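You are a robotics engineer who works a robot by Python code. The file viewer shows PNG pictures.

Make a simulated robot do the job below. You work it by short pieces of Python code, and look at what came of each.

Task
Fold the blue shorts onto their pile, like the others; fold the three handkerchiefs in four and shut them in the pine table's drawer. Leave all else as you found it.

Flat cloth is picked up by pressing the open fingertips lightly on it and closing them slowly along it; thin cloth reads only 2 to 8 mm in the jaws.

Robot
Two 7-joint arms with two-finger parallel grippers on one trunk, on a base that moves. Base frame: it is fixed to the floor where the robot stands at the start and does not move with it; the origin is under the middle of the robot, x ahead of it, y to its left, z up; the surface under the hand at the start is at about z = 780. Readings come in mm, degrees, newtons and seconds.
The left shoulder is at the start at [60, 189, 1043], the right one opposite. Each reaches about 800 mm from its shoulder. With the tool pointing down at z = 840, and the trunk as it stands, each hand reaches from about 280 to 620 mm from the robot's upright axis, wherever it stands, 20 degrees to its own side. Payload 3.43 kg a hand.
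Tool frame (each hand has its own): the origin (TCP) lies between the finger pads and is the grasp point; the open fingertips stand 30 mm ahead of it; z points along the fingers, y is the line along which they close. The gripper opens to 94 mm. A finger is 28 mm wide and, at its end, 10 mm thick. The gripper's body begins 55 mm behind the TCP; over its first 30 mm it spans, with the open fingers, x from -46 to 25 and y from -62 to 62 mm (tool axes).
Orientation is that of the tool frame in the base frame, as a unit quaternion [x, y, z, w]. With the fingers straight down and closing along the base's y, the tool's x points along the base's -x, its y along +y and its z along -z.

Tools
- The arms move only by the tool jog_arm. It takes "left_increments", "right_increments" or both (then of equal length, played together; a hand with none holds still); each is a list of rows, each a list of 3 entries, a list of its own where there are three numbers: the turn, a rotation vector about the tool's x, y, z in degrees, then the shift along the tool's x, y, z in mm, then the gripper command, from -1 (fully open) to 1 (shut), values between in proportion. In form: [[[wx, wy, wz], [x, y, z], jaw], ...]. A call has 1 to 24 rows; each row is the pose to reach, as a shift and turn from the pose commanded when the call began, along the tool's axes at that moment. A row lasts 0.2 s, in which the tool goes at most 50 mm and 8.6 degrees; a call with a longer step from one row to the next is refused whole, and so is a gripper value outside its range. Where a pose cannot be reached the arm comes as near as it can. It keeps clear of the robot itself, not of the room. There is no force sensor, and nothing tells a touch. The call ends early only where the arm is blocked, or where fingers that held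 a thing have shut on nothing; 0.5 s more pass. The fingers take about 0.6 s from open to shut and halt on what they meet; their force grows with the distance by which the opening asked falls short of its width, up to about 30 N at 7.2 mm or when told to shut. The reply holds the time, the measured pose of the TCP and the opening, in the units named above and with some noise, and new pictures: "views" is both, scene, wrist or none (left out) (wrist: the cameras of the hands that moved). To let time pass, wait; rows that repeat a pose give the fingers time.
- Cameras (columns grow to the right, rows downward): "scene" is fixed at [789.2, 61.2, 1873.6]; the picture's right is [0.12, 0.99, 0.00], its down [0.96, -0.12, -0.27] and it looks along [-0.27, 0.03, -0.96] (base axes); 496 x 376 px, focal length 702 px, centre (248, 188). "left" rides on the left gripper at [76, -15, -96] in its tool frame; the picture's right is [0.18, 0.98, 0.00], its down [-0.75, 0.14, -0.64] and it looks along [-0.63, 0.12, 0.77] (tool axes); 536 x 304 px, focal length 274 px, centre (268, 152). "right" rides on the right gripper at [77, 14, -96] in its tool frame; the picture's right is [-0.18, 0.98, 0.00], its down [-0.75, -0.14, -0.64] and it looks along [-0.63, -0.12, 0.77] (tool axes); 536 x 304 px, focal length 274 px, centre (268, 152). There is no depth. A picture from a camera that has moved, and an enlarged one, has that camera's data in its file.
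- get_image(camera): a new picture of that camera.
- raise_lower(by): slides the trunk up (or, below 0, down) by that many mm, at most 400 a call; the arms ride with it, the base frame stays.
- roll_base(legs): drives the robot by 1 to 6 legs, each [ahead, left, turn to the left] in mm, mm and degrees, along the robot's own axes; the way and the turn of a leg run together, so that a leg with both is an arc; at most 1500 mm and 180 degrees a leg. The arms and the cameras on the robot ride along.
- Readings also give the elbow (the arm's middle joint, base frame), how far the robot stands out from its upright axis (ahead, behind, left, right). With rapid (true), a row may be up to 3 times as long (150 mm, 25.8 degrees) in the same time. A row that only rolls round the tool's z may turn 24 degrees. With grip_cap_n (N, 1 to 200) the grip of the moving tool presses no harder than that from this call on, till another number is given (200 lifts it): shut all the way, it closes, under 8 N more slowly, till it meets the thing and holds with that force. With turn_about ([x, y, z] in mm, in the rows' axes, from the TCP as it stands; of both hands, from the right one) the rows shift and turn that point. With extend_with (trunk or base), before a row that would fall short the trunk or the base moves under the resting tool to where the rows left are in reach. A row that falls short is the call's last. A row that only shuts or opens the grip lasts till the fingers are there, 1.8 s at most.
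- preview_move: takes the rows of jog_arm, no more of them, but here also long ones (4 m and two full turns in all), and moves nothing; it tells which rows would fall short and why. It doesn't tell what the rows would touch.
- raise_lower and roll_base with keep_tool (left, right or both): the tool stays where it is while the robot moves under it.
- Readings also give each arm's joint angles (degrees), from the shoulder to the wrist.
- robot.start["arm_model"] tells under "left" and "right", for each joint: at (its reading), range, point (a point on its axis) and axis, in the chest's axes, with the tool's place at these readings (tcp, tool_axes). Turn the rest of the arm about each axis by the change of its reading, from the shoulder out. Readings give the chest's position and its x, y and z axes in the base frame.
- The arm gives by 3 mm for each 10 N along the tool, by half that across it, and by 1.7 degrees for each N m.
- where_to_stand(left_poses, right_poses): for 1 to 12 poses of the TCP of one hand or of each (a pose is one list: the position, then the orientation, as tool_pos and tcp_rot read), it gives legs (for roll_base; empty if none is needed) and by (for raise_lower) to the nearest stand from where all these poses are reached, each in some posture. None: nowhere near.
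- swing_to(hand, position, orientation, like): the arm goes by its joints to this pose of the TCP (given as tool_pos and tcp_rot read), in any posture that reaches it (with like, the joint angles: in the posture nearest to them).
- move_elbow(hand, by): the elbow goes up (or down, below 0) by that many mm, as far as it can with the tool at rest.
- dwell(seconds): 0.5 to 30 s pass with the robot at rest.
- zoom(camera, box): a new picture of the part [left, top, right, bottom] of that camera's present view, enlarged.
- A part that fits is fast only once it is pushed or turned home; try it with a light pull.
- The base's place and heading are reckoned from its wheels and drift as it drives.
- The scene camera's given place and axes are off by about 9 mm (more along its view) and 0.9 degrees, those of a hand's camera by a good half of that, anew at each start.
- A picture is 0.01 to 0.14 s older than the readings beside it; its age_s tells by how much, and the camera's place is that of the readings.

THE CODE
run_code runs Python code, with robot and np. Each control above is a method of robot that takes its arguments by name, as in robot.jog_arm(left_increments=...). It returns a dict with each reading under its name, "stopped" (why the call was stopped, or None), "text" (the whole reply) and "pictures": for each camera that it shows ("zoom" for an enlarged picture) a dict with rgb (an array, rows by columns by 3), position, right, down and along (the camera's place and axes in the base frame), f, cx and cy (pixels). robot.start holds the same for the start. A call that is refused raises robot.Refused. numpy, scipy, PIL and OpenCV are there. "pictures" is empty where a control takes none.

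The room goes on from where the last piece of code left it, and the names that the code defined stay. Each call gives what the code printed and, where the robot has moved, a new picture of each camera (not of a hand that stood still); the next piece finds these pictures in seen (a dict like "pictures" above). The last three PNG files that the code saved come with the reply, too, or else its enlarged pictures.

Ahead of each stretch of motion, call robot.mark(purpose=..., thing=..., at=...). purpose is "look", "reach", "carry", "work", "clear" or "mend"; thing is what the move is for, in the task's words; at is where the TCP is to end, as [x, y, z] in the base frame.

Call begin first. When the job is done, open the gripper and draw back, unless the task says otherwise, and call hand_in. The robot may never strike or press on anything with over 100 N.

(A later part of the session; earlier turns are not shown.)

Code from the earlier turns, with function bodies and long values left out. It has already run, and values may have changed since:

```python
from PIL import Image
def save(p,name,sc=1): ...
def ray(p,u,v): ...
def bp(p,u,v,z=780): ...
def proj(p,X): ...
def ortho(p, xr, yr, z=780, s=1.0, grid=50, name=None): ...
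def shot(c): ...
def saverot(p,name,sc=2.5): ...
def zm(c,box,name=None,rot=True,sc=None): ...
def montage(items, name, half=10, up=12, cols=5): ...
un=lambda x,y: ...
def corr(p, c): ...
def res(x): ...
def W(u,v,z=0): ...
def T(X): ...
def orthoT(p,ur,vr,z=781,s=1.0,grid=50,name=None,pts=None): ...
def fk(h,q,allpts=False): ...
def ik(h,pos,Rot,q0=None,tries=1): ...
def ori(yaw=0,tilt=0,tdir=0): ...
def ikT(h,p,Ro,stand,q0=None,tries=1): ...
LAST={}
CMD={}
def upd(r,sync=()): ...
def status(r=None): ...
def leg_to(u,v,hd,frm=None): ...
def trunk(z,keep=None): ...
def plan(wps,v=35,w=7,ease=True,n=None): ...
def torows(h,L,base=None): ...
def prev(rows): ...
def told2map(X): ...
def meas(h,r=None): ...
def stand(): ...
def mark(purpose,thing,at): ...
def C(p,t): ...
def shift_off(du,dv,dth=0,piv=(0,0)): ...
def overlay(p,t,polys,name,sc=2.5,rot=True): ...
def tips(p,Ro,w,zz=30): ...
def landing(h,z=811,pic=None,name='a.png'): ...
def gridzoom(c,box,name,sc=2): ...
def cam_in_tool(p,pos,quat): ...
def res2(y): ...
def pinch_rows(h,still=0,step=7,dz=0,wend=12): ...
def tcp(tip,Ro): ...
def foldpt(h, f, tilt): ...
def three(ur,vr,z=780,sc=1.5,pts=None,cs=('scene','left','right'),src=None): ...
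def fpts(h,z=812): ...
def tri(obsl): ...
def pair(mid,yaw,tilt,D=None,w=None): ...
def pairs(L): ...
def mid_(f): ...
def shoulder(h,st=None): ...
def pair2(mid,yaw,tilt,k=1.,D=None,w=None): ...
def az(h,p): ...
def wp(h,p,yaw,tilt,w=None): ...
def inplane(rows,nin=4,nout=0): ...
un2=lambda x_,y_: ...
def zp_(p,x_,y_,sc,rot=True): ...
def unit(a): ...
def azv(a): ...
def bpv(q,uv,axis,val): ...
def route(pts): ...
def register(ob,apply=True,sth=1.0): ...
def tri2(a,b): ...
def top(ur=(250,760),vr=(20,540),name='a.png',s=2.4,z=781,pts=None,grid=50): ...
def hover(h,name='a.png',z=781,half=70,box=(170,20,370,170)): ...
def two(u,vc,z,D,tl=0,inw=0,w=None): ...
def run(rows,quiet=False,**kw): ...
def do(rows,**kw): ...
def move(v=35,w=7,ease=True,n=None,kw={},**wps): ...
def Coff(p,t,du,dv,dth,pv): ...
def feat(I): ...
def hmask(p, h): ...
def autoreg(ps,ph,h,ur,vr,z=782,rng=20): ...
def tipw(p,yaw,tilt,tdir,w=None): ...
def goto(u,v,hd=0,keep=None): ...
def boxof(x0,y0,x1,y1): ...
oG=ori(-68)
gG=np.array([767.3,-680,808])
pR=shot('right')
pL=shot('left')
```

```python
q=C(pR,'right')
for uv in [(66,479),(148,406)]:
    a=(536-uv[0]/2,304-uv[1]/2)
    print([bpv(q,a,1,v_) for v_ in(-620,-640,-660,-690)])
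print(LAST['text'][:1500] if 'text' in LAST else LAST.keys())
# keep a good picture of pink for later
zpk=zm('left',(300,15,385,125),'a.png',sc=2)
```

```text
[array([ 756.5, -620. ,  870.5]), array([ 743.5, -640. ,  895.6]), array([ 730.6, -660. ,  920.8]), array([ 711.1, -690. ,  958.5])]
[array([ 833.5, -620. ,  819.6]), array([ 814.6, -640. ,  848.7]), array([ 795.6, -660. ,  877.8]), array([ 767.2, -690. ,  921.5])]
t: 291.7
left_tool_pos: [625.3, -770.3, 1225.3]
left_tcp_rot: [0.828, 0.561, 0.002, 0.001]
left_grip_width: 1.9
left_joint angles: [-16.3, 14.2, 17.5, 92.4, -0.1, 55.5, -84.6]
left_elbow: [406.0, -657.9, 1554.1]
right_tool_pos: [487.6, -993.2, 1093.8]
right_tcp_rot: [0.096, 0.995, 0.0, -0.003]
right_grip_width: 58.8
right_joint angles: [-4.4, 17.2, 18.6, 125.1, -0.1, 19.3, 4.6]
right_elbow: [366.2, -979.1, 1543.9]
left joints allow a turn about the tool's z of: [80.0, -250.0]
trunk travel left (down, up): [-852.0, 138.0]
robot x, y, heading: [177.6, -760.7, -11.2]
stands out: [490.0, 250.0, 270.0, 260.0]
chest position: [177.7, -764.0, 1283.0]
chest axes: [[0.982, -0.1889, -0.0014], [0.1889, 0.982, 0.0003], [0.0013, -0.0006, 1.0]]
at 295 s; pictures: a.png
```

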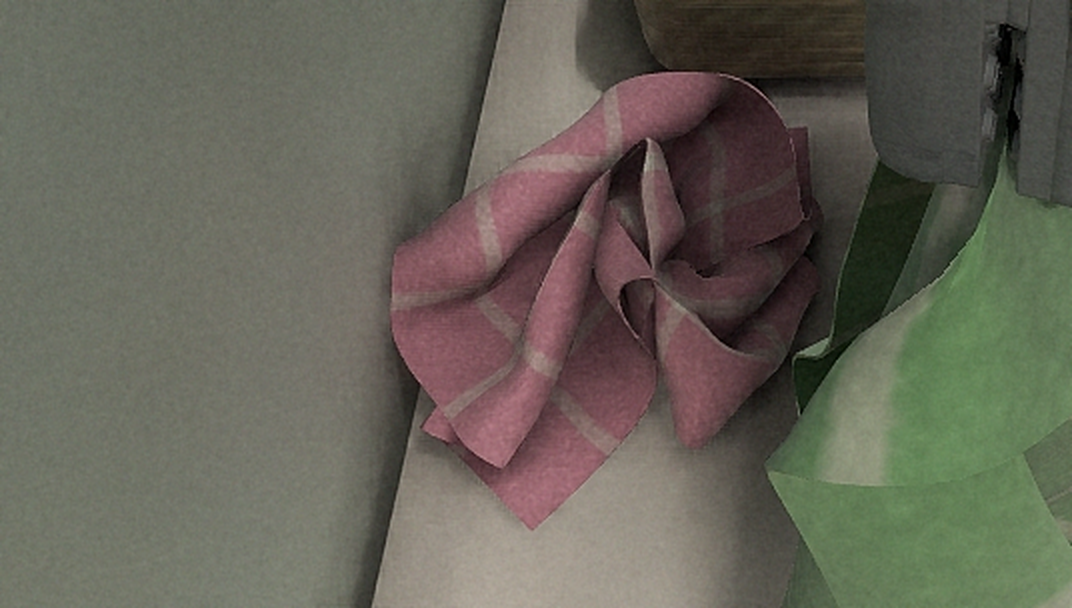

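```python
mark('carry','green handkerchief',(420,285,1225))
route([(-40,-735,0),(-30,180,0)])
pR=shot('right');pL=shot('left');saverot(pR,'a.png',2);saverot(pL,'b.png',2)
```

```text
t 301.7 stand [ -42.1  206.5    0.3 1283.2]
left [ 398.   291.9 1225. ] err [0. 0. 0.] rot err 0.0 w 1.9 q [-16.2  14.5  17.4  92.1   0.   55.9 -84.6]
right [ 306.2   47.  1093.9] err [0. 0. 0.] rot err 0.0 w 58.8 q [ -4.5  17.2  18.6 125.   -0.2  19.3   4.8]
at 302 s; pictures: scene, right, left, a.png, b.png
```

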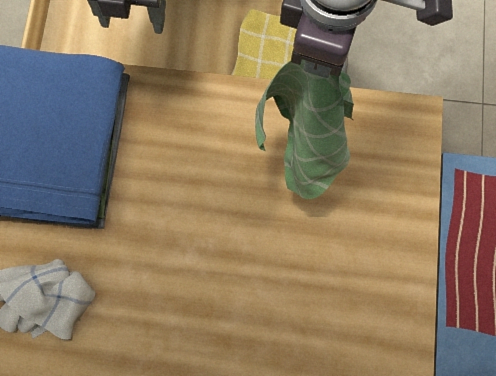

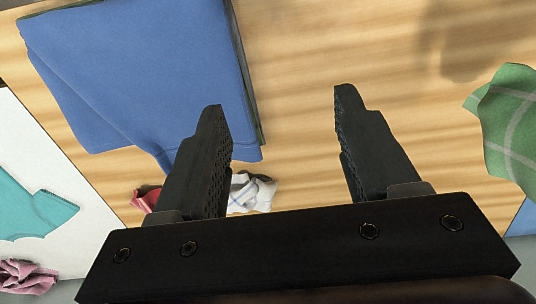

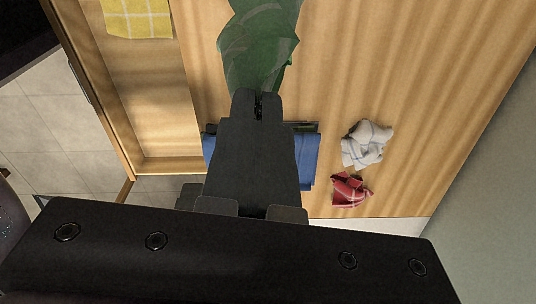

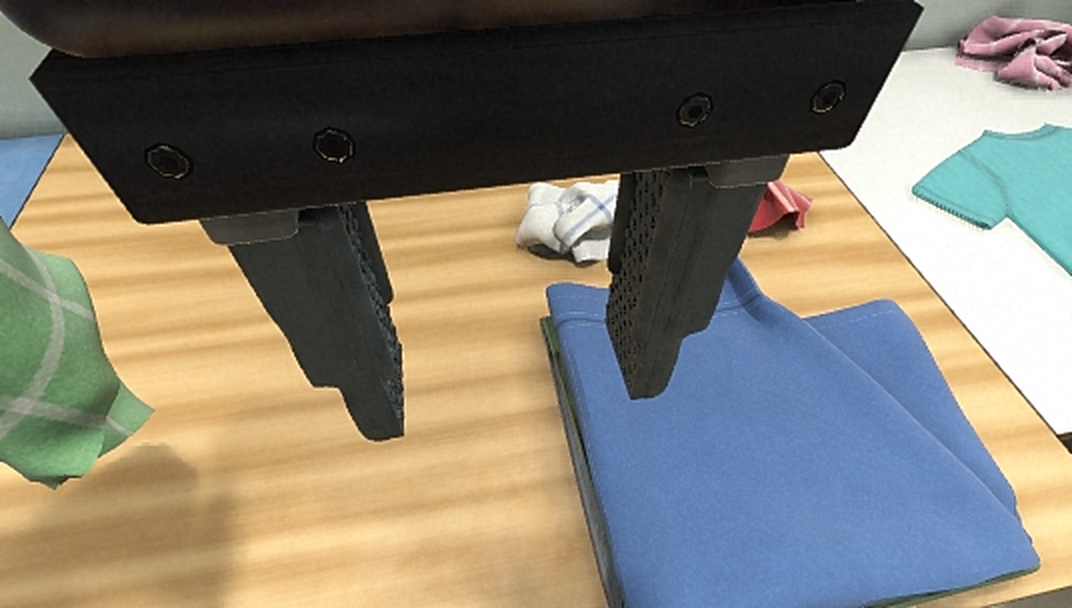

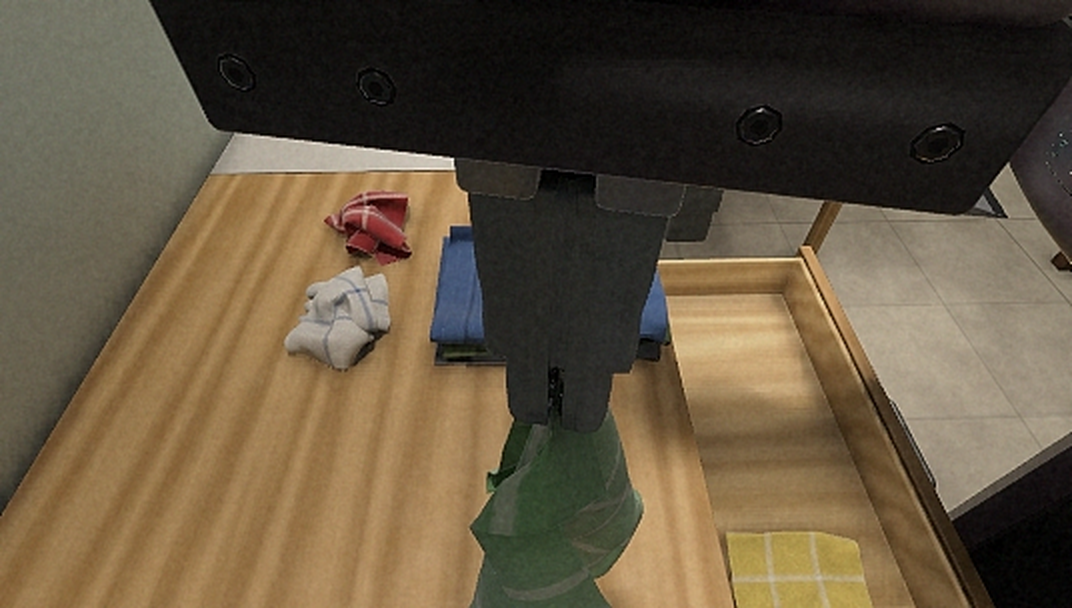

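```python
pS=shot('scene')
zs=zm('scene',(225,40,385,220),'a.png',rot=True,sc=2.2)
print(zs['rgb'].shape)
zS=robot.zoom(camera='scene',box=[0,40,300,376])['pictures']['zoom']
print(autoreg(pS,pR,'right',(420,700),(20,230),rng=35))
I1=orthoT(C(pS,'scene'),(250,760),(-200,300),z=782,s=1.3);I2=orthoT(C(pR,'right'),(250,760),(-200,300),z=782,s=1.3)
I=Image.new('RGB',(1300,663));I.paste(I1,(0,0));I.paste(I2,(650,0));I.save('b.png')
zr=zm('right',(420,20,536,220),'c.png',sc=2.5)
```

```text
(376, 496, 3)
(array([ 24., -26.]), 0.4254579544067383)
at 307 s; pictures: a.png, b.png, c.png
```

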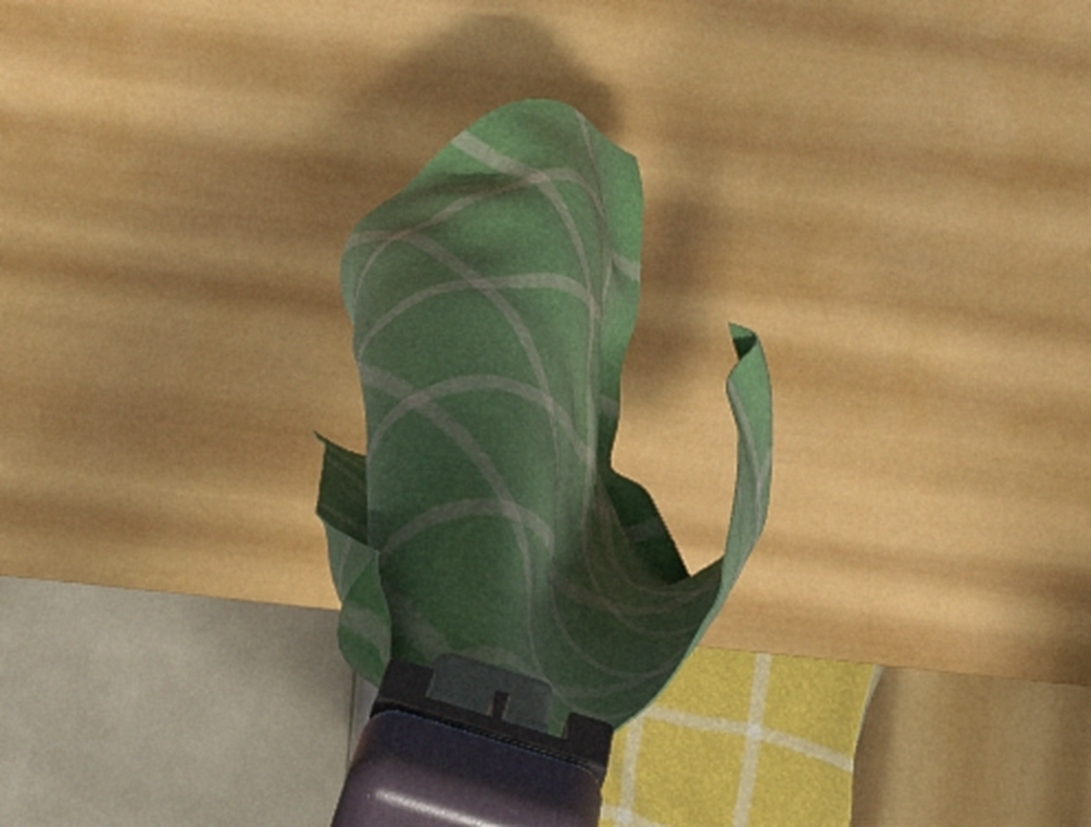

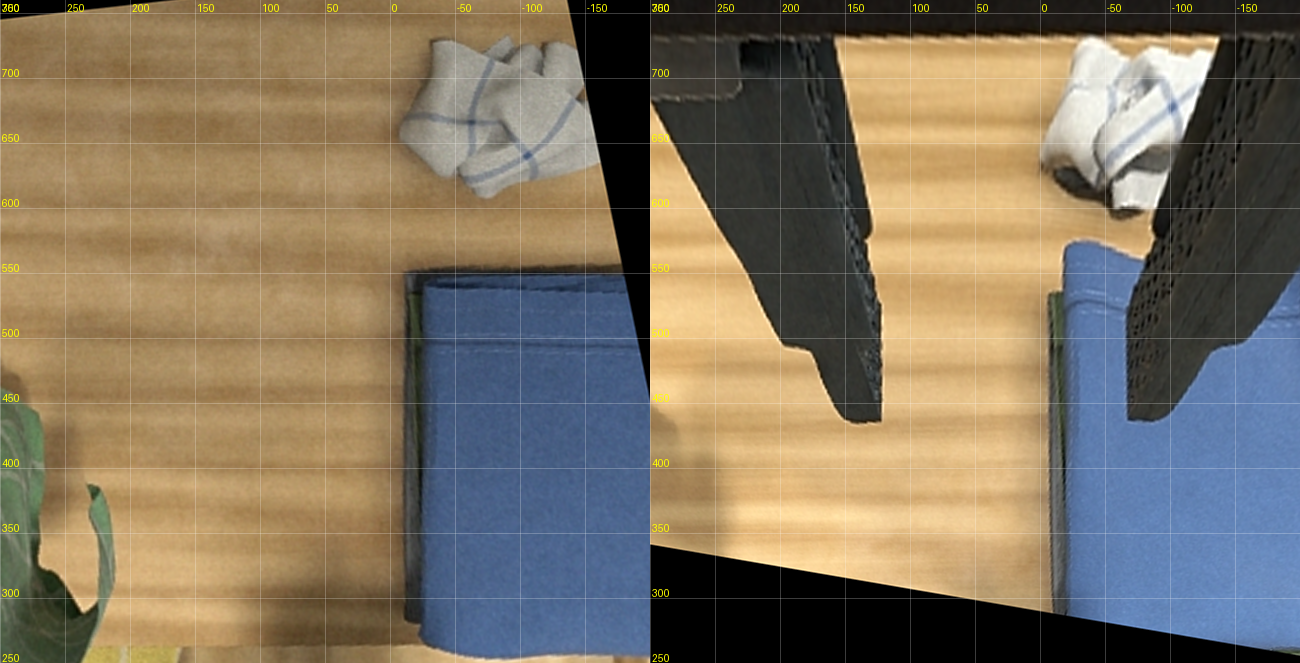

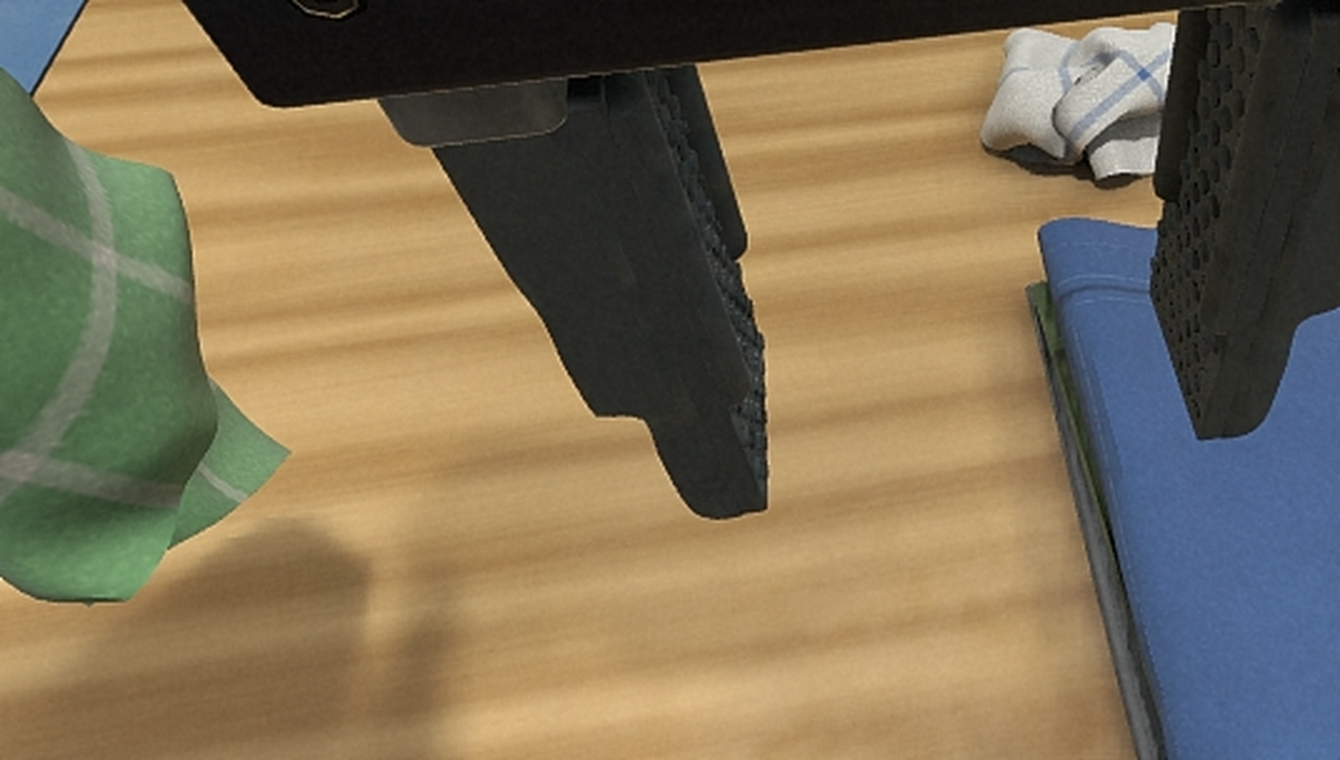

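```python
u2=lambda x,y:(536-x/2,304-y/2)
print('pine far right corner',T(bp(C(pL,'left'),*u2(211,175),779)))
print('pile far left low',T(bp(C(pL,'left'),*u2(435,365),781)))
print('yellow',T(bp(C(pL,'left'),*u2(727,533),680)),T(bp(C(pL,'left'),*u2(858,540),680)))
print('table edge',T(bp(C(pL,'left'),*u2(728,605),779)),T(bp(C(pL,'left'),*u2(672,350),779)))
print(autoreg(pS,pL,'left',(560,740),(-170,250),rng=35))
print(autoreg(pS,pR,'right',(590,720),(-110,120),rng=35))
print('left edge of table',T(bp(C(pR,'right'),*u2(65,135),779)),T(bp(C(pR,'right'),*u2(12,225),779)),'right edge',T(bp(C(pR,'right'),*u2(822,155),779)),T(bp(C(pR,'right'),*u2(1060,435),779)))
```

```text
pine far right corner [ 936.4 -380.2  779. ]
pile far left low [523.3  -4.9 781. ]
yellow [185.3 154.1 680. ] [ 38.8 161.2 680. ]
table edge [232.6 249.4 779. ] [237.3 -30.2 779. ]
(array([ 31., -25.]), 0.18380354344844818)
(array([ 23., -12.]), 0.43139636516571045)
left edge of table [928.5 541.5 779. ] [758.7 538.6 779. ] right edge [ 729.3 -397.1  779. ] [ 348.3 -405.3  779. ]
at 307 s; pictures: none, as the robot has not moved
```

```python
shift_off(28,-5,-1.1,(400,250))
print(autoreg(pS,pR,'right',(440,720),(20,130),rng=15))
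qs=C(zs,'scene');qr=C(zr,'right')
sB=zp_(zs,729,322,2.2)
for nm,uv in [('a',(175,175)),('b',(290,452)),('c',(88,605)),('d',(130,598))]:
    print(nm,tri([(qs,sB),(qr,zp_(zr,*uv,2.5))]))
print('bottom',tri([(qs,zp_(zs,637,157,2.2)),(qr,zp_(zr,290,452,2.5))]))
# left camera: corner of the wing
zl=zm('left',(215,0,325,110),'a.png',sc=2.5)
print(proj(qs,W(*tcp(meas('left')[0],-meas('left')[1])))[0], zp_(zs,500,700,2.2))
status()
```

```text
(array([-1.,  1.]), 0.46946051716804504)
a (array([ 465.4,  228. , 1002.8]), [array([-6.7,  3.4]), array([ 8.9, -2.8])])
b (array([435.1, 231.6, 919.6]), [array([-0.2,  0.1]), array([ 0.3, -0.1])])
c (array([413.6, 251.2, 916.5]), [array([ 30.8, -24.4]), array([-45.7,  27.3])])
d (array([414.7, 248.9, 910.1]), [array([ 26.9, -20.4]), array([-38.1,  22.7])])
bottom (array([470.7, 267.1, 866.2]), [array([-0.7,  0.4]), array([ 0.8, -0.4])])
[290.9  57.1] (268.72727272727275, 57.81818181818187)
t 301.7 stand [ -14.8  210.    -0.8 1283.2]
left [ 426.8  286.9 1225. ] err [0. 0. 0.] rot err 0.0 w 1.9 q [-16.2  14.5  17.4  92.1   0.   55.9 -84.6]
right [ 330.4   43.8 1093.9] err [0. 0. 0.] rot err 0.0 w 58.8 q [ -4.5  17.2  18.6 125.   -0.2  19.3   4.8]
at 307 s; pictures: a.png
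```

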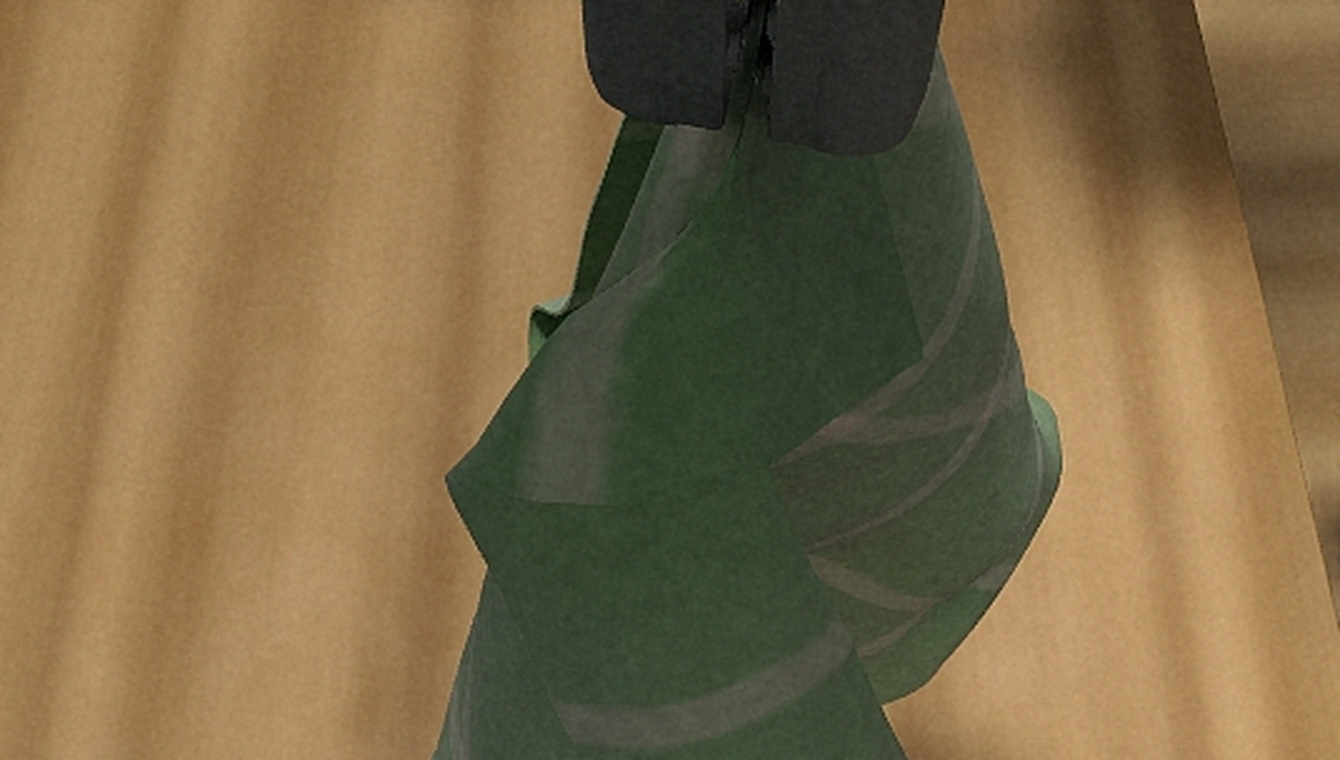

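```python
zs2=zm('scene',(235,85,305,165),'a.png',rot=True,sc=2.2)
zl2=zm('left',(275,35,320,85),'b.png',sc=2.2)
zr2=zm('right',(455,60,536,205),'c.png',sc=2.5)
```

```text
at 307 s; pictures: a.png, b.png, c.png
```

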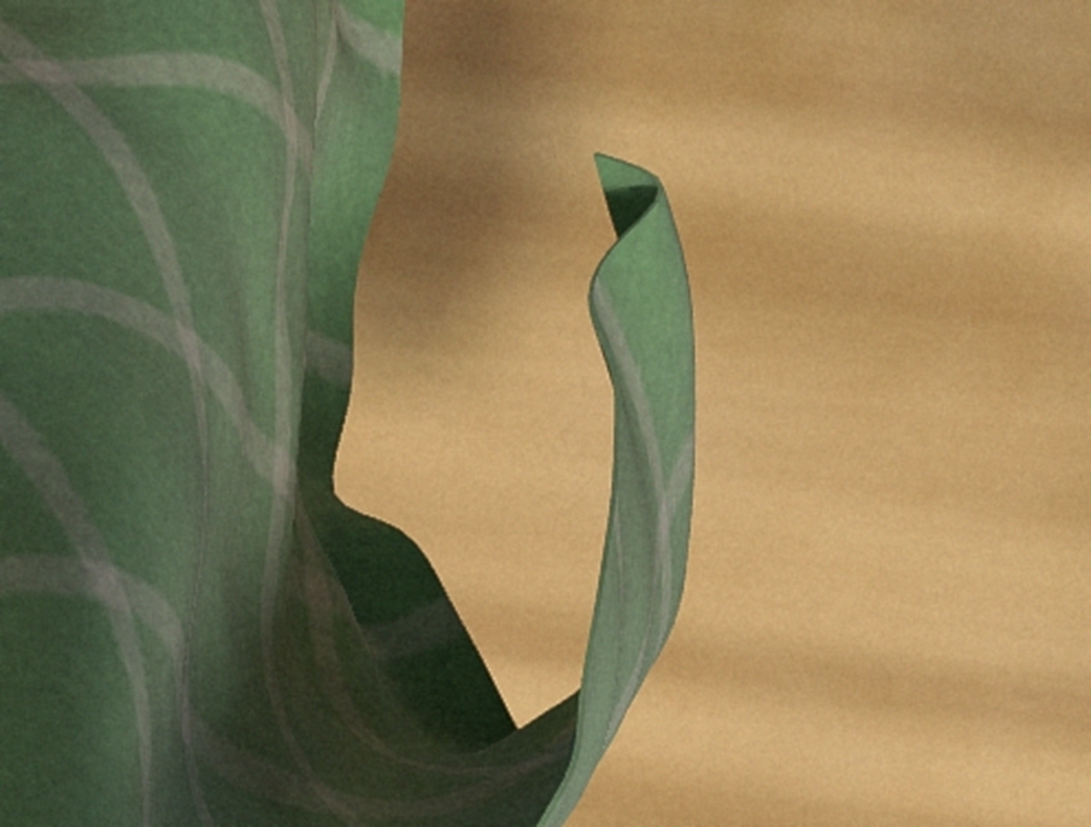

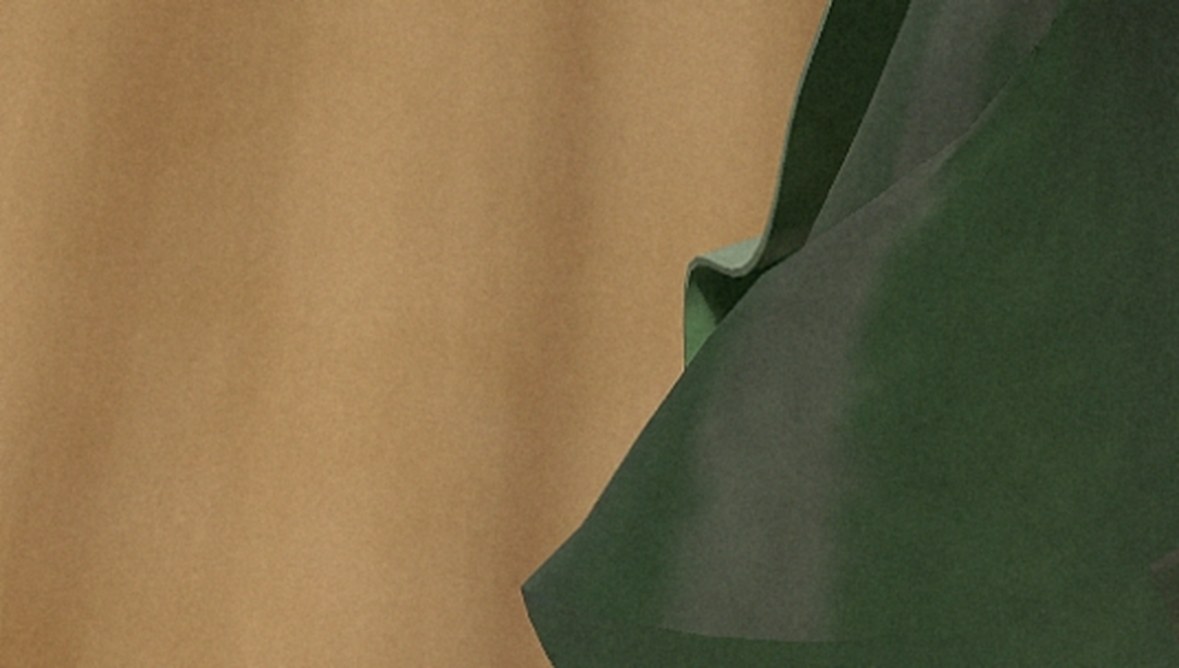

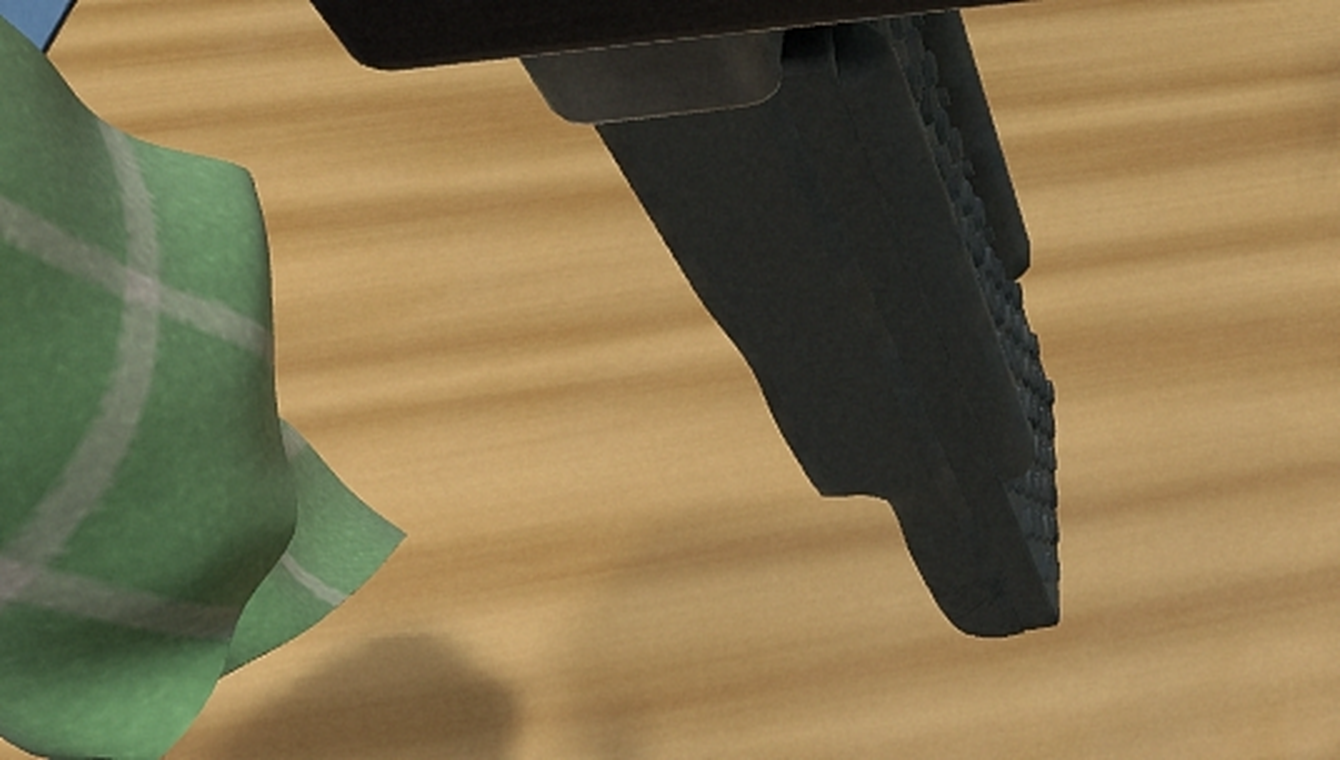

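```python
qs=C(zs2,'scene');qr=C(zr2,'right');ql=C(zl2,'left')
S_=lambda x,y:(qs,zp_(zs2,x,y,2.2));R_=lambda x,y:(qr,zp_(zr2,x,y,2.5));L_=lambda x,y:(ql,zp_(zl2,x,y,2.2))
print('bend',tri([S_(657,182),R_(248,172),L_(695,262)]),tri([S_(657,182),R_(248,172)]))
print('edge-line',tri([S_(597,290),R_(107,128),L_(755,262)]),tri([S_(597,290),R_(107,128)]))
print('x11',tri([S_(667,505),R_(143,292)]))
print('line side',tri([S_(690,445),R_(270,345)]))
print('x12',tri([S_(660,620),R_(15,578)]))
st=stand()
for yaw in (0,45,90):
  for tilt,tdir in [(0,0),(30,90),(45,90),(60,90),(45,60),(60,60),(45,120),(45,150),(60,45),(75,45)]:
    Ro=ori(yaw,tilt,tdir);o=ikT('right',tcp((455,235,990),Ro),Ro,st,tries=3)
    print(yaw,tilt,tdir,[np.round(x,0) for x in o])
```

```text
bend (array([ 460.4,  222.9, 1003.1]), [array([-3.3,  0.3]), array([ 6.6, -6.2]), array([12.5,  8.9])]) (array([ 461.9,  222.1, 1004.4]), [array([-6.6,  3.4]), array([ 5.4, -1.8])])
edge-line (array([ 453.1,  230.5, 1023.1]), [array([1.2, 4.2]), array([ 6.6, -6.6]), array([ 8.2, 16.1])]) (array([ 453.6,  228.7, 1025.2]), [array([-5.2,  2.9]), array([ 4.9, -1.4])])
x11 (array([ 422.9,  217.2, 1017.9]), [array([-3.1,  1.9]), array([ 3.2, -1.1])])
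line side (array([425.2, 213. , 998.2]), [array([-9.7,  5.3]), array([ 8.7, -3.3])])
x12 (array([391.5, 224.2, 998.9]), [array([ 27.9, -21.1]), array([-33.1,  15.5])])
0 0 0 [array([-28.,  50.,  15.,  80.,   0.,  36.,  28.]), np.float64(0.0)]
0 30 90 [array([-14.,  38.,  39.,  74.,  56.,  36., -35.]), np.float64(0.0)]
0 45 90 [array([ -8.,  42.,  42.,  71.,  72.,  48., -55.]), np.float64(0.0)]
0 60 90 [array([ -4.,  73., -12., 105.,  86.,  55., -74.]), np.float64(18.0)]
0 45 60 [array([-13.,   8.,  95.,  46.,  95.,  32., -74.]), np.float64(0.0)]
0 60 60 [array([ -8.,  49.,  32., 100., -52., -61.,  59.]), np.float64(0.0)]
0 45 120 [array([-10.,  73., -12.,  89.,  50.,  55., -28.]), np.float64(23.0)]
0 45 150 [array([-15.,  72., -12.,  85.,  34.,  55.,  -7.]), np.float64(69.0)]
0 60 45 [array([-16.,  40.,  46.,  98., -29., -64.,  43.]), np.float64(0.0)]
0 75 45 [array([-13.,  49.,  52.,  89., -32., -83.,  40.]), np.float64(0.0)]
45 0 0 [array([-28.,  50.,  15.,  80.,   0.,  36., -17.]), np.float64(0.0)]
45 30 90 [array([-14.,  34.,  47.,  67.,  54.,  37., -77.]), np.float64(0.0)]
45 45 90 [array([ -8.,  38.,  51.,  63.,  70.,  48., -96.]), np.float64(0.0)]
45 60 90 [array([  -4.,   73.,  -12.,  105.,   86.,   55., -119.]), np.float64(18.0)]
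45 45 60 [array([-13.,  43.,  28., 102., -54., -40.,  23.]), np.float64(0.0)]
45 60 60 [array([ -8.,  46.,  37.,  96., -53., -60.,  15.]), np.float64(0.0)]
45 45 120 [array([-10.,  73., -12.,  89.,  50.,  55., -73.]), np.float64(23.0)]
45 45 150 [array([-15.,  72., -12.,  85.,  34.,  55., -52.]), np.float64(69.0)]
45 60 45 [array([-16.,  38.,  51.,  95., -29., -63.,  -2.]), np.float64(0.0)]
45 75 45 [array([-13.,  47.,  56.,  86., -32., -82.,  -5.]), np.float64(0.0)]
90 0 0 [array([-28.,  50.,  15.,  80.,   0.,  36., -62.]), np.float64(0.0)]
90 30 90 [array([ -14.,   53.,    7.,   96., -117.,  -33.,   46.]), np.float64(0.0)]
90 45 90 [array([  -8.,   56.,   13.,   92., -103.,  -46.,   27.]), np.float64(0.0)]
90 60 90 [array([ -2.,  62.,  16.,  86., -98., -61.,  19.]), np.float64(0.0)]
90 45 60 [array([-13.,  39.,  35.,  98., -55., -40., -20.]), np.float64(0.0)]
90 60 60 [array([ -8.,  43.,  43.,  92., -54., -59., -28.]), np.float64(0.0)]
90 45 120 [array([ -10.,   73.,  -12.,   89.,   50.,   55., -118.]), np.float64(23.0)]
90 45 150 [array([-15.,  72., -12.,  85.,  34.,  55., -97.]), np.float64(69.0)]
90 60 45 [array([-16.,  35.,  56.,  91., -30., -61., -46.]), np.float64(0.0)]
90 75 45 [array([-13.,  44.,  61.,  82., -32., -81., -49.]), np.float64(0.0)]
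at 307 s; pictures: none, as the robot has not moved
```

```python
st=stand()
for A in [(450,320,1165),(470,320,1165),(450,340,1165)]:
    print(A,[np.round(x,0) for x in ikT('left',A,ori(-175),st,q0=LAST['left_joint angles'])])
    B=np.array(A)+[-52,-40,-222]
    for tilt in (35,45,50):
        Ro=ori(103,tilt,103)
        print('  ',tilt,[np.round(x,0) for x in ikT('right',tcp(B,Ro),Ro,st,q0=[-8,38,51,63,70,48,-130])],[np.round(x,0) for x in ikT('right',tcp(B,Ro)-70*Ro[:,2],Ro,st,q0=[-8,38,51,63,70,48,-130])])
```

```text
(450, 320, 1165) [array([ -10.,   21.,   21.,   91.,    0.,   47., -164.]), np.float64(0.0)]
   35 [array([ -19.,   40.,   53.,   62.,   62.,   40., -138.]), np.float64(0.0)] [array([ -14.,   30.,   51.,   69.,   55.,   45., -136.]), np.float64(0.0)]
   45 [array([ -15.,   44.,   55.,   57.,   68.,   49., -147.]), np.float64(0.0)] [array([  -8.,   35.,   53.,   64.,   61.,   54., -145.]), np.float64(0.0)]
   50 [array([ -13.,   47.,   55.,   55.,   71.,   54., -150.]), np.float64(0.0)] [array([  -5.,   53.,   23.,   86.,   68.,   55., -157.]), np.float64(0.0)]
(470, 320, 1165) [array([ -10.,   24.,   19.,   87.,    0.,   50., -165.]), np.float64(0.0)]
   35 [array([ -18.,   44.,   49.,   59.,   59.,   42., -135.]), np.float64(0.0)] [array([ -13.,   34.,   48.,   66.,   52.,   46., -133.]), np.float64(0.0)]
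   45 [array([ -14.,   48.,   51.,   55.,   66.,   51., -144.]), np.float64(0.0)] [array([  -8.,   40.,   49.,   61.,   59.,   55., -143.]), np.float64(0.0)]
   50 [array([ -12.,   52.,   46.,   57.,   69.,   55., -149.]), np.float64(0.0)] [array([  -5.,   71.,  -11.,  100.,   67.,   55., -157.]), np.float64(1.0)]
(450, 340, 1165) [array([  -7.,   20.,   21.,   92.,    0.,   47., -167.]), np.float64(0.0)]
   35 [array([ -22.,   41.,   52.,   61.,   63.,   40., -136.]), np.float64(0.0)] [array([ -16.,   31.,   51.,   68.,   56.,   44., -134.]), np.float64(0.0)]
   45 [array([ -18.,   45.,   54.,   56.,   70.,   49., -146.]), np.float64(0.0)] [array([ -11.,   36.,   53.,   63.,   63.,   53., -144.]), np.float64(0.0)]
   50 [array([ -16.,   47.,   54.,   54.,   72.,   53., -149.]), np.float64(0.0)] [array([  -8.,   49.,   32.,   78.,   68.,   55., -154.]), np.float64(0.0)]
at 307 s; pictures: none, as the robot has not moved
```

```python
oB=ori(103,45,103);Bt=np.array([445-52,325-40,1165-222.])
mark('reach','green handkerchief, second corner',tcp(Bt,oB))
pre=tcp(Bt,oB)-np.array([-16,70,-35.])
move(v=30,w=7.5,left=[((440,315,1180),ori(-160),0),((445,325,1165),ori(-175),0)],right=[((385,130,1040),ori(65,25,103),50),(pre,oB,46)])
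robot.dwell(seconds=1.0)
pR=shot('right');saverot(pR,'a.png',2.5)
zs=zm('scene',(215,20,385,200),'b.png',rot=True,sc=2.2)
```

```text
17 rows: every row is in reach
t 310.9 stand [ -14.8  209.5   -0.8 1283.2]
left [ 445.   323.  1164.8] err [-0.  -2.  -0.2] rot err 0.2 w 1.9 q [ -10.3   19.2   21.8   92.1    0.    46.6 -164.1]
right [413.8 192.4 998.7] err [ 0.  -1.9 -0.5] rot err 0.3 w 46.6 q [  -4.7   40.8   46.    69.3   60.7   53.2 -149.8]
at 313 s; pictures: scene, right, left, a.png, b.png
```

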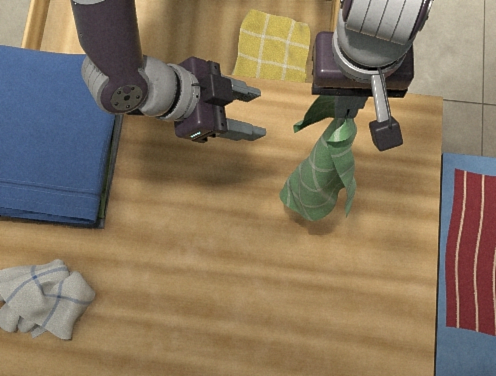

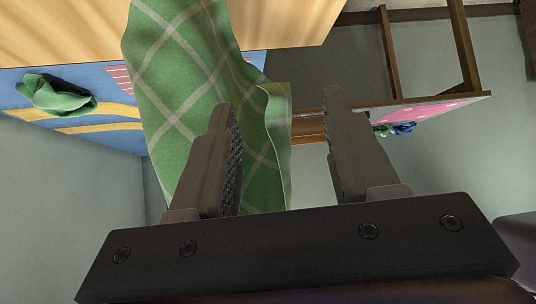

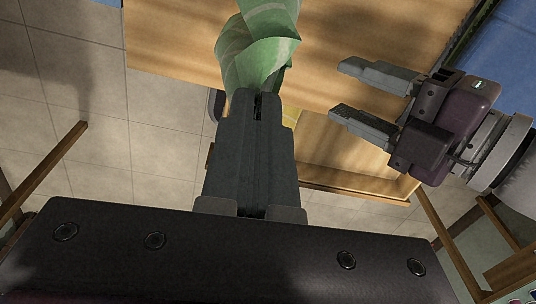

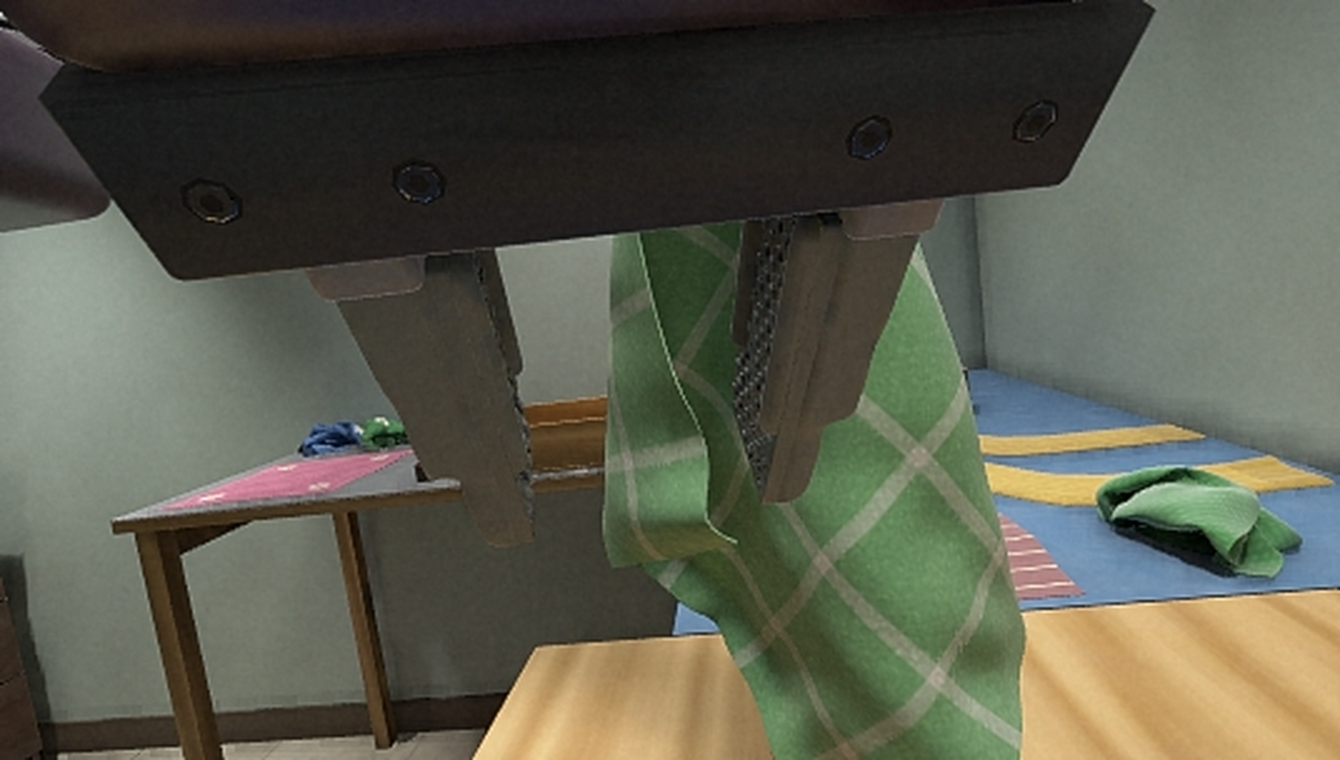

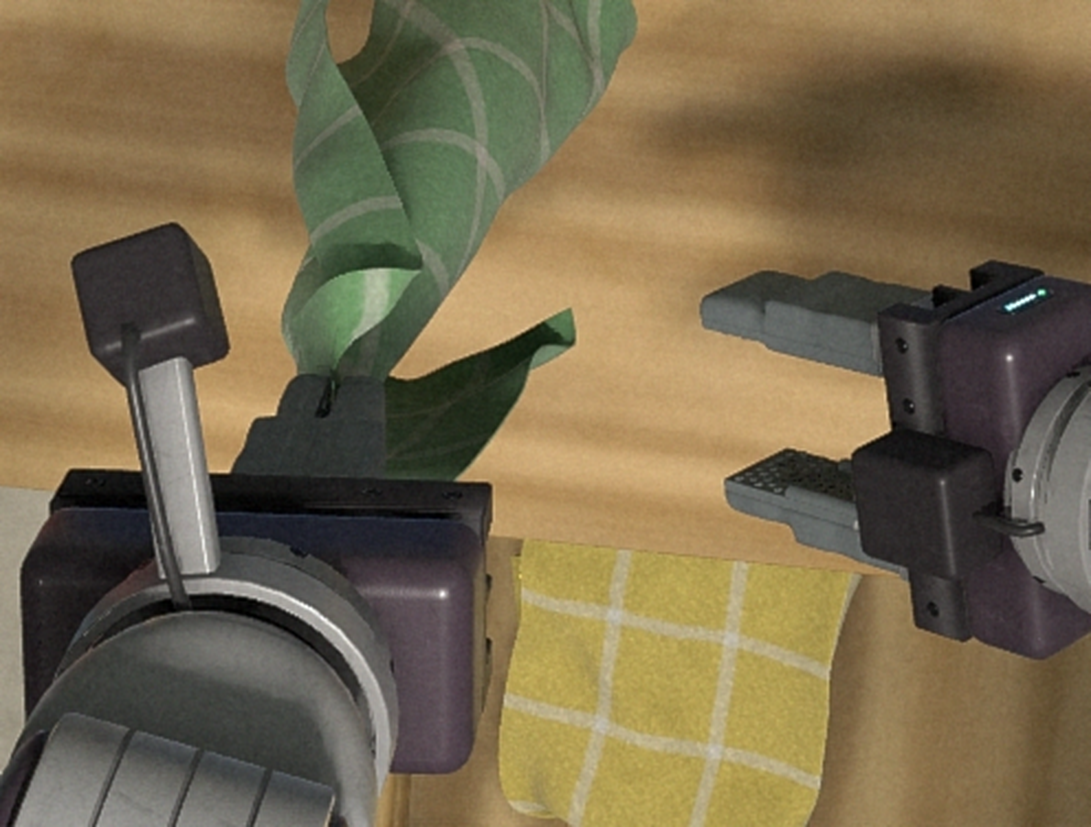

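```python
qs=C(zs,'scene');qr=C(pR,'right')
S_=lambda x,y:(qs,zp_(zs,x,y,2.2));R_=lambda x,y:(qr,un(x,y))
print('tip',tri([S_(570,308),R_(737,541)]))
print('bend',tri([S_(575,343),R_(709,518)]))
print('edge-line',tri([S_(527,368),R_(702,443)]))
print('edge up',tri([S_(495,430),R_(672,370)]))
print('BC line',tri([S_(490,350),R_(660,556)]))
# check the fingers as the scene camera sees them
p,Ro=meas('right');w=LAST['right_grip_width']
for sgn in(1,-1):
    f=p+30*Ro[:,2]+sgn*w/2*Ro[:,1];uv=proj(qs,W(*f))[0];print(f,(496-uv[0])*2.2,(376-uv[1])*2.2)
    uv=proj(qr,W(*f))[0];print('   ',(536-uv[0])*2.5,(304-uv[1])*2.5)
print(tri([S_(703,318),R_(765,495)]),tri([S_(727,480),R_(533,537)]))
```

```text
tip (array([419.3, 270.3, 940.5]), [array([-2. , 10.2]), array([8.9, 2.6])])
bend (array([411.7, 267.7, 949.4]), [array([-1.6, 10.7]), array([9.3, 2.6])])
edge-line (array([410.6, 280.8, 970.1]), [array([-1.4, 12.1]), array([9.7, 2.6])])
edge up (array([401.5, 287.8, 994.4]), [array([-0.8, 15.3]), array([11.6,  3.1])])
BC line (array([393.9, 295.4, 926.8]), [array([-0.5,  5.4]), array([4.1, 1.1])])
[386.2 207.8 977.6] 761.393160042099 452.04053308003313
    531.9972326163821 484.22319613513935
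[431.6 218.3 977.4] 743.0231439387506 306.94759038904664
    740.8417218457182 452.9246747168962
(array([429.8, 229.1, 966.4]), [array([-2.1,  9.8]), array([10.7,  3. ])]) (array([375.9, 217.9, 964.1]), [array([0.7, 7.8]), array([8.7, 1.9])])
at 313 s; pictures: none, as the robot has not moved
```

```python
tB=np.array([408,287,946.])
mark('reach','green handkerchief, second corner',tcp(tB,oB))
move(v=20,right=[(tcp(tB,oB),oB,40)])
pR=shot('right');saverot(pR,'a.png',2)
run({'right':[(CMD['right'][0],oB,0)]})
pR=shot('right');saverot(pR,'b.png',2)
zs=zm('scene',(235,50,385,200),'c.png',rot=True,sc=2.2)
```

```text
6 rows: every row is in reach
t 315.0 stand [ -14.8  209.5   -0.8 1283.2]
left [ 444.9  323.3 1164.9] err [-0.1 -1.7 -0.1] rot err 0.2 w 1.9 q [ -10.3   19.2   21.8   92.1    0.    46.6 -164.1]
right [412.3 264.6 967.3] err [-0.5 -1.8  0.1] rot err 0.4 w 40.7 q [ -14.7   47.7   45.7   62.7   68.4   49.4 -147.7]
t 316.2 stand [ -14.8  209.5   -0.8 1283.2]
left [ 445.   323.2 1164.9] err [-0.  -1.8 -0.1] rot err 0.2 w 1.9 q [ -10.3   19.2   21.8   92.1    0.    46.6 -164.1]
right [412.7 264.1 967.7] err [-0.1 -2.2  0.5] rot err 0.2 w 5.9 q [ -14.7   47.6   45.7   62.7   68.4   49.4 -147.7]
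at 317 s; pictures: scene, right, a.png, b.png, c.png
```

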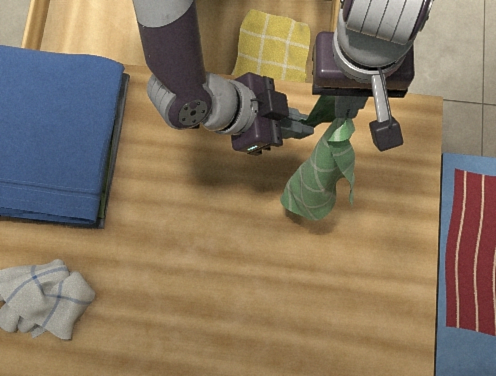

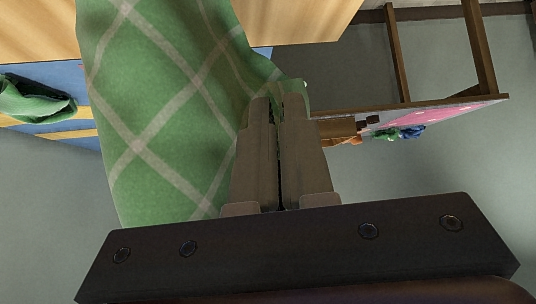

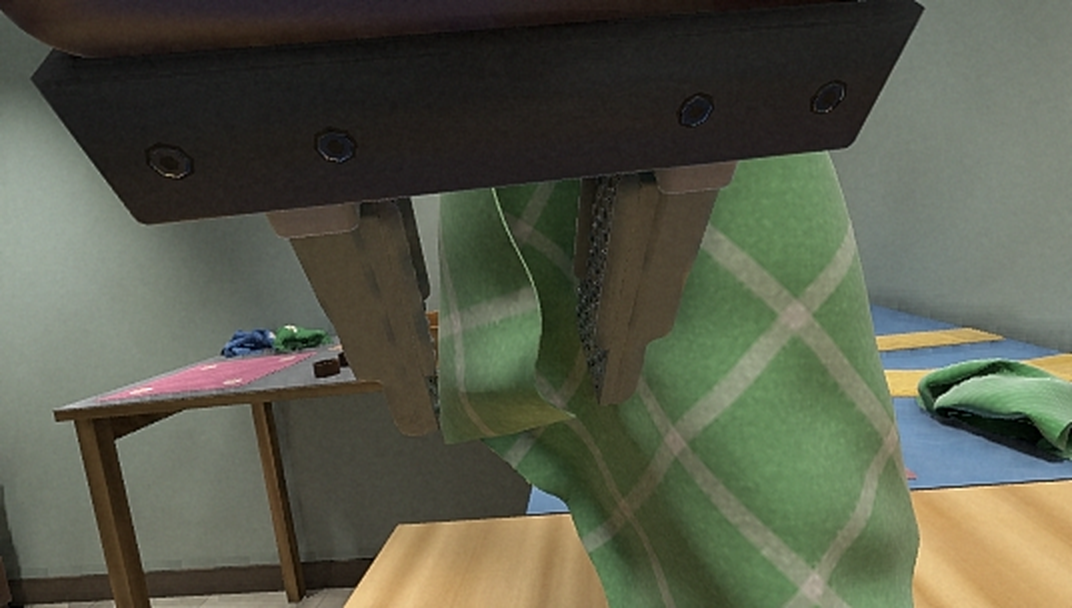

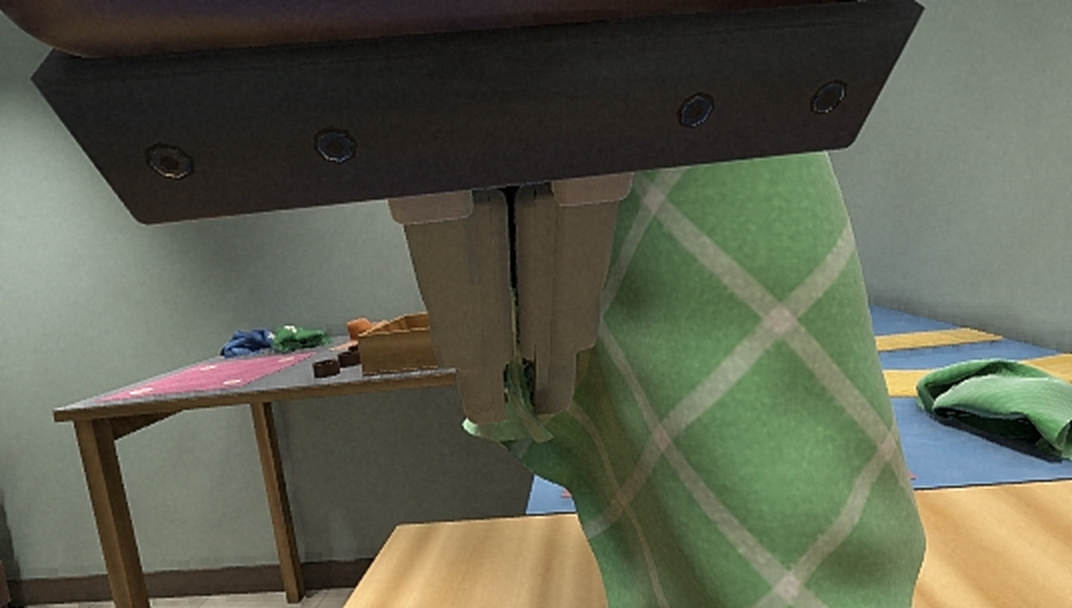

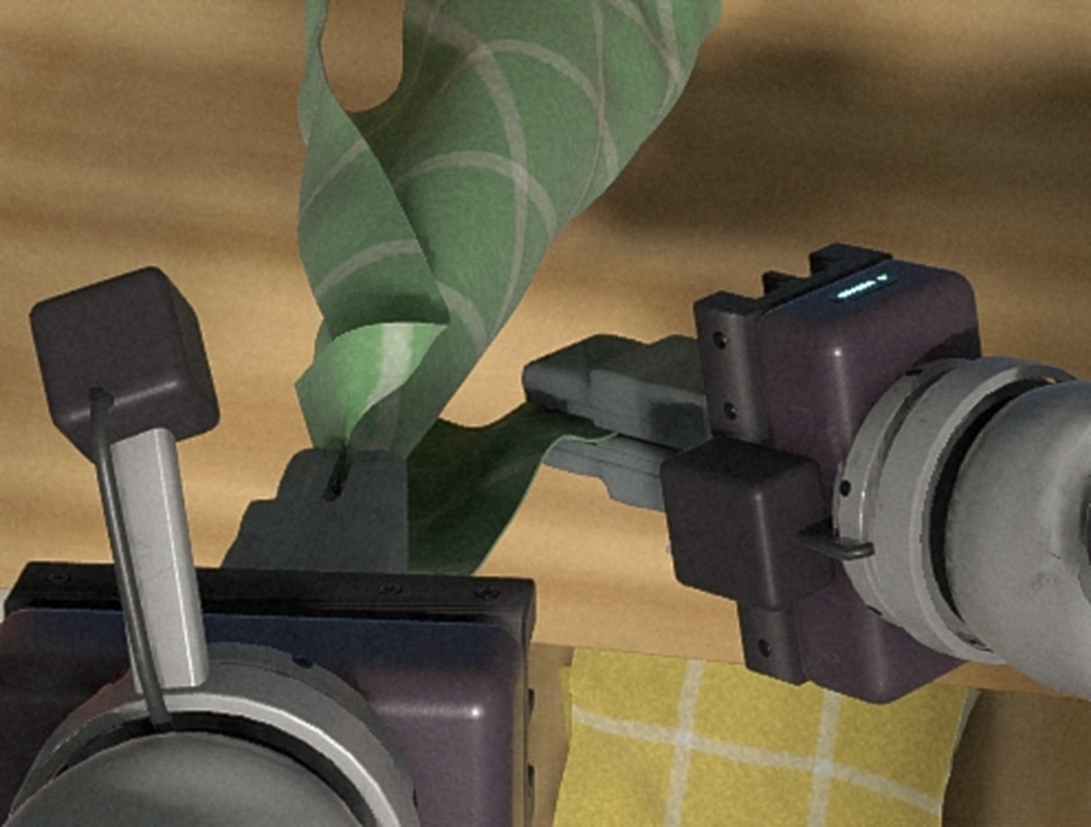

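```python
mark('work','green handkerchief',(400,280,1105))
l,r=two(400,275,1080,208)
move(v=30,w=7,left=[tipw((430,360,1120),-135,0,0,0),(l[0],l[1],0)],right=[tipw((408,205,1010),97,25,97,0),(r[0],r[1],0)])
pR=shot('right');saverot(pR,'a.png',2);pL=shot('left');saverot(pL,'b.png',2)
zs=zm('scene',(170,20,420,220),'c.png',rot=True,sc=2.2)
```

```text
14 rows: every row is in reach
t 320.7 stand [ -14.8  209.5   -0.8 1286.7]
left [ 400.   377.1 1110.5] err [-0.  -1.9  0.5] rot err 0.2 w 1.9 q [ -3.2  15.7  29.5 102.7  -0.3  32.  -85.8]
right [ 400.1  168.9 1109.8] err [ 0.1 -2.1 -0.2] rot err 0.3 w 5.5 q [-23.   20.1  29.2  94.3  -0.4  36.2 -67.6]
at 322 s; pictures: scene, right, left, a.png, b.png, c.png
```

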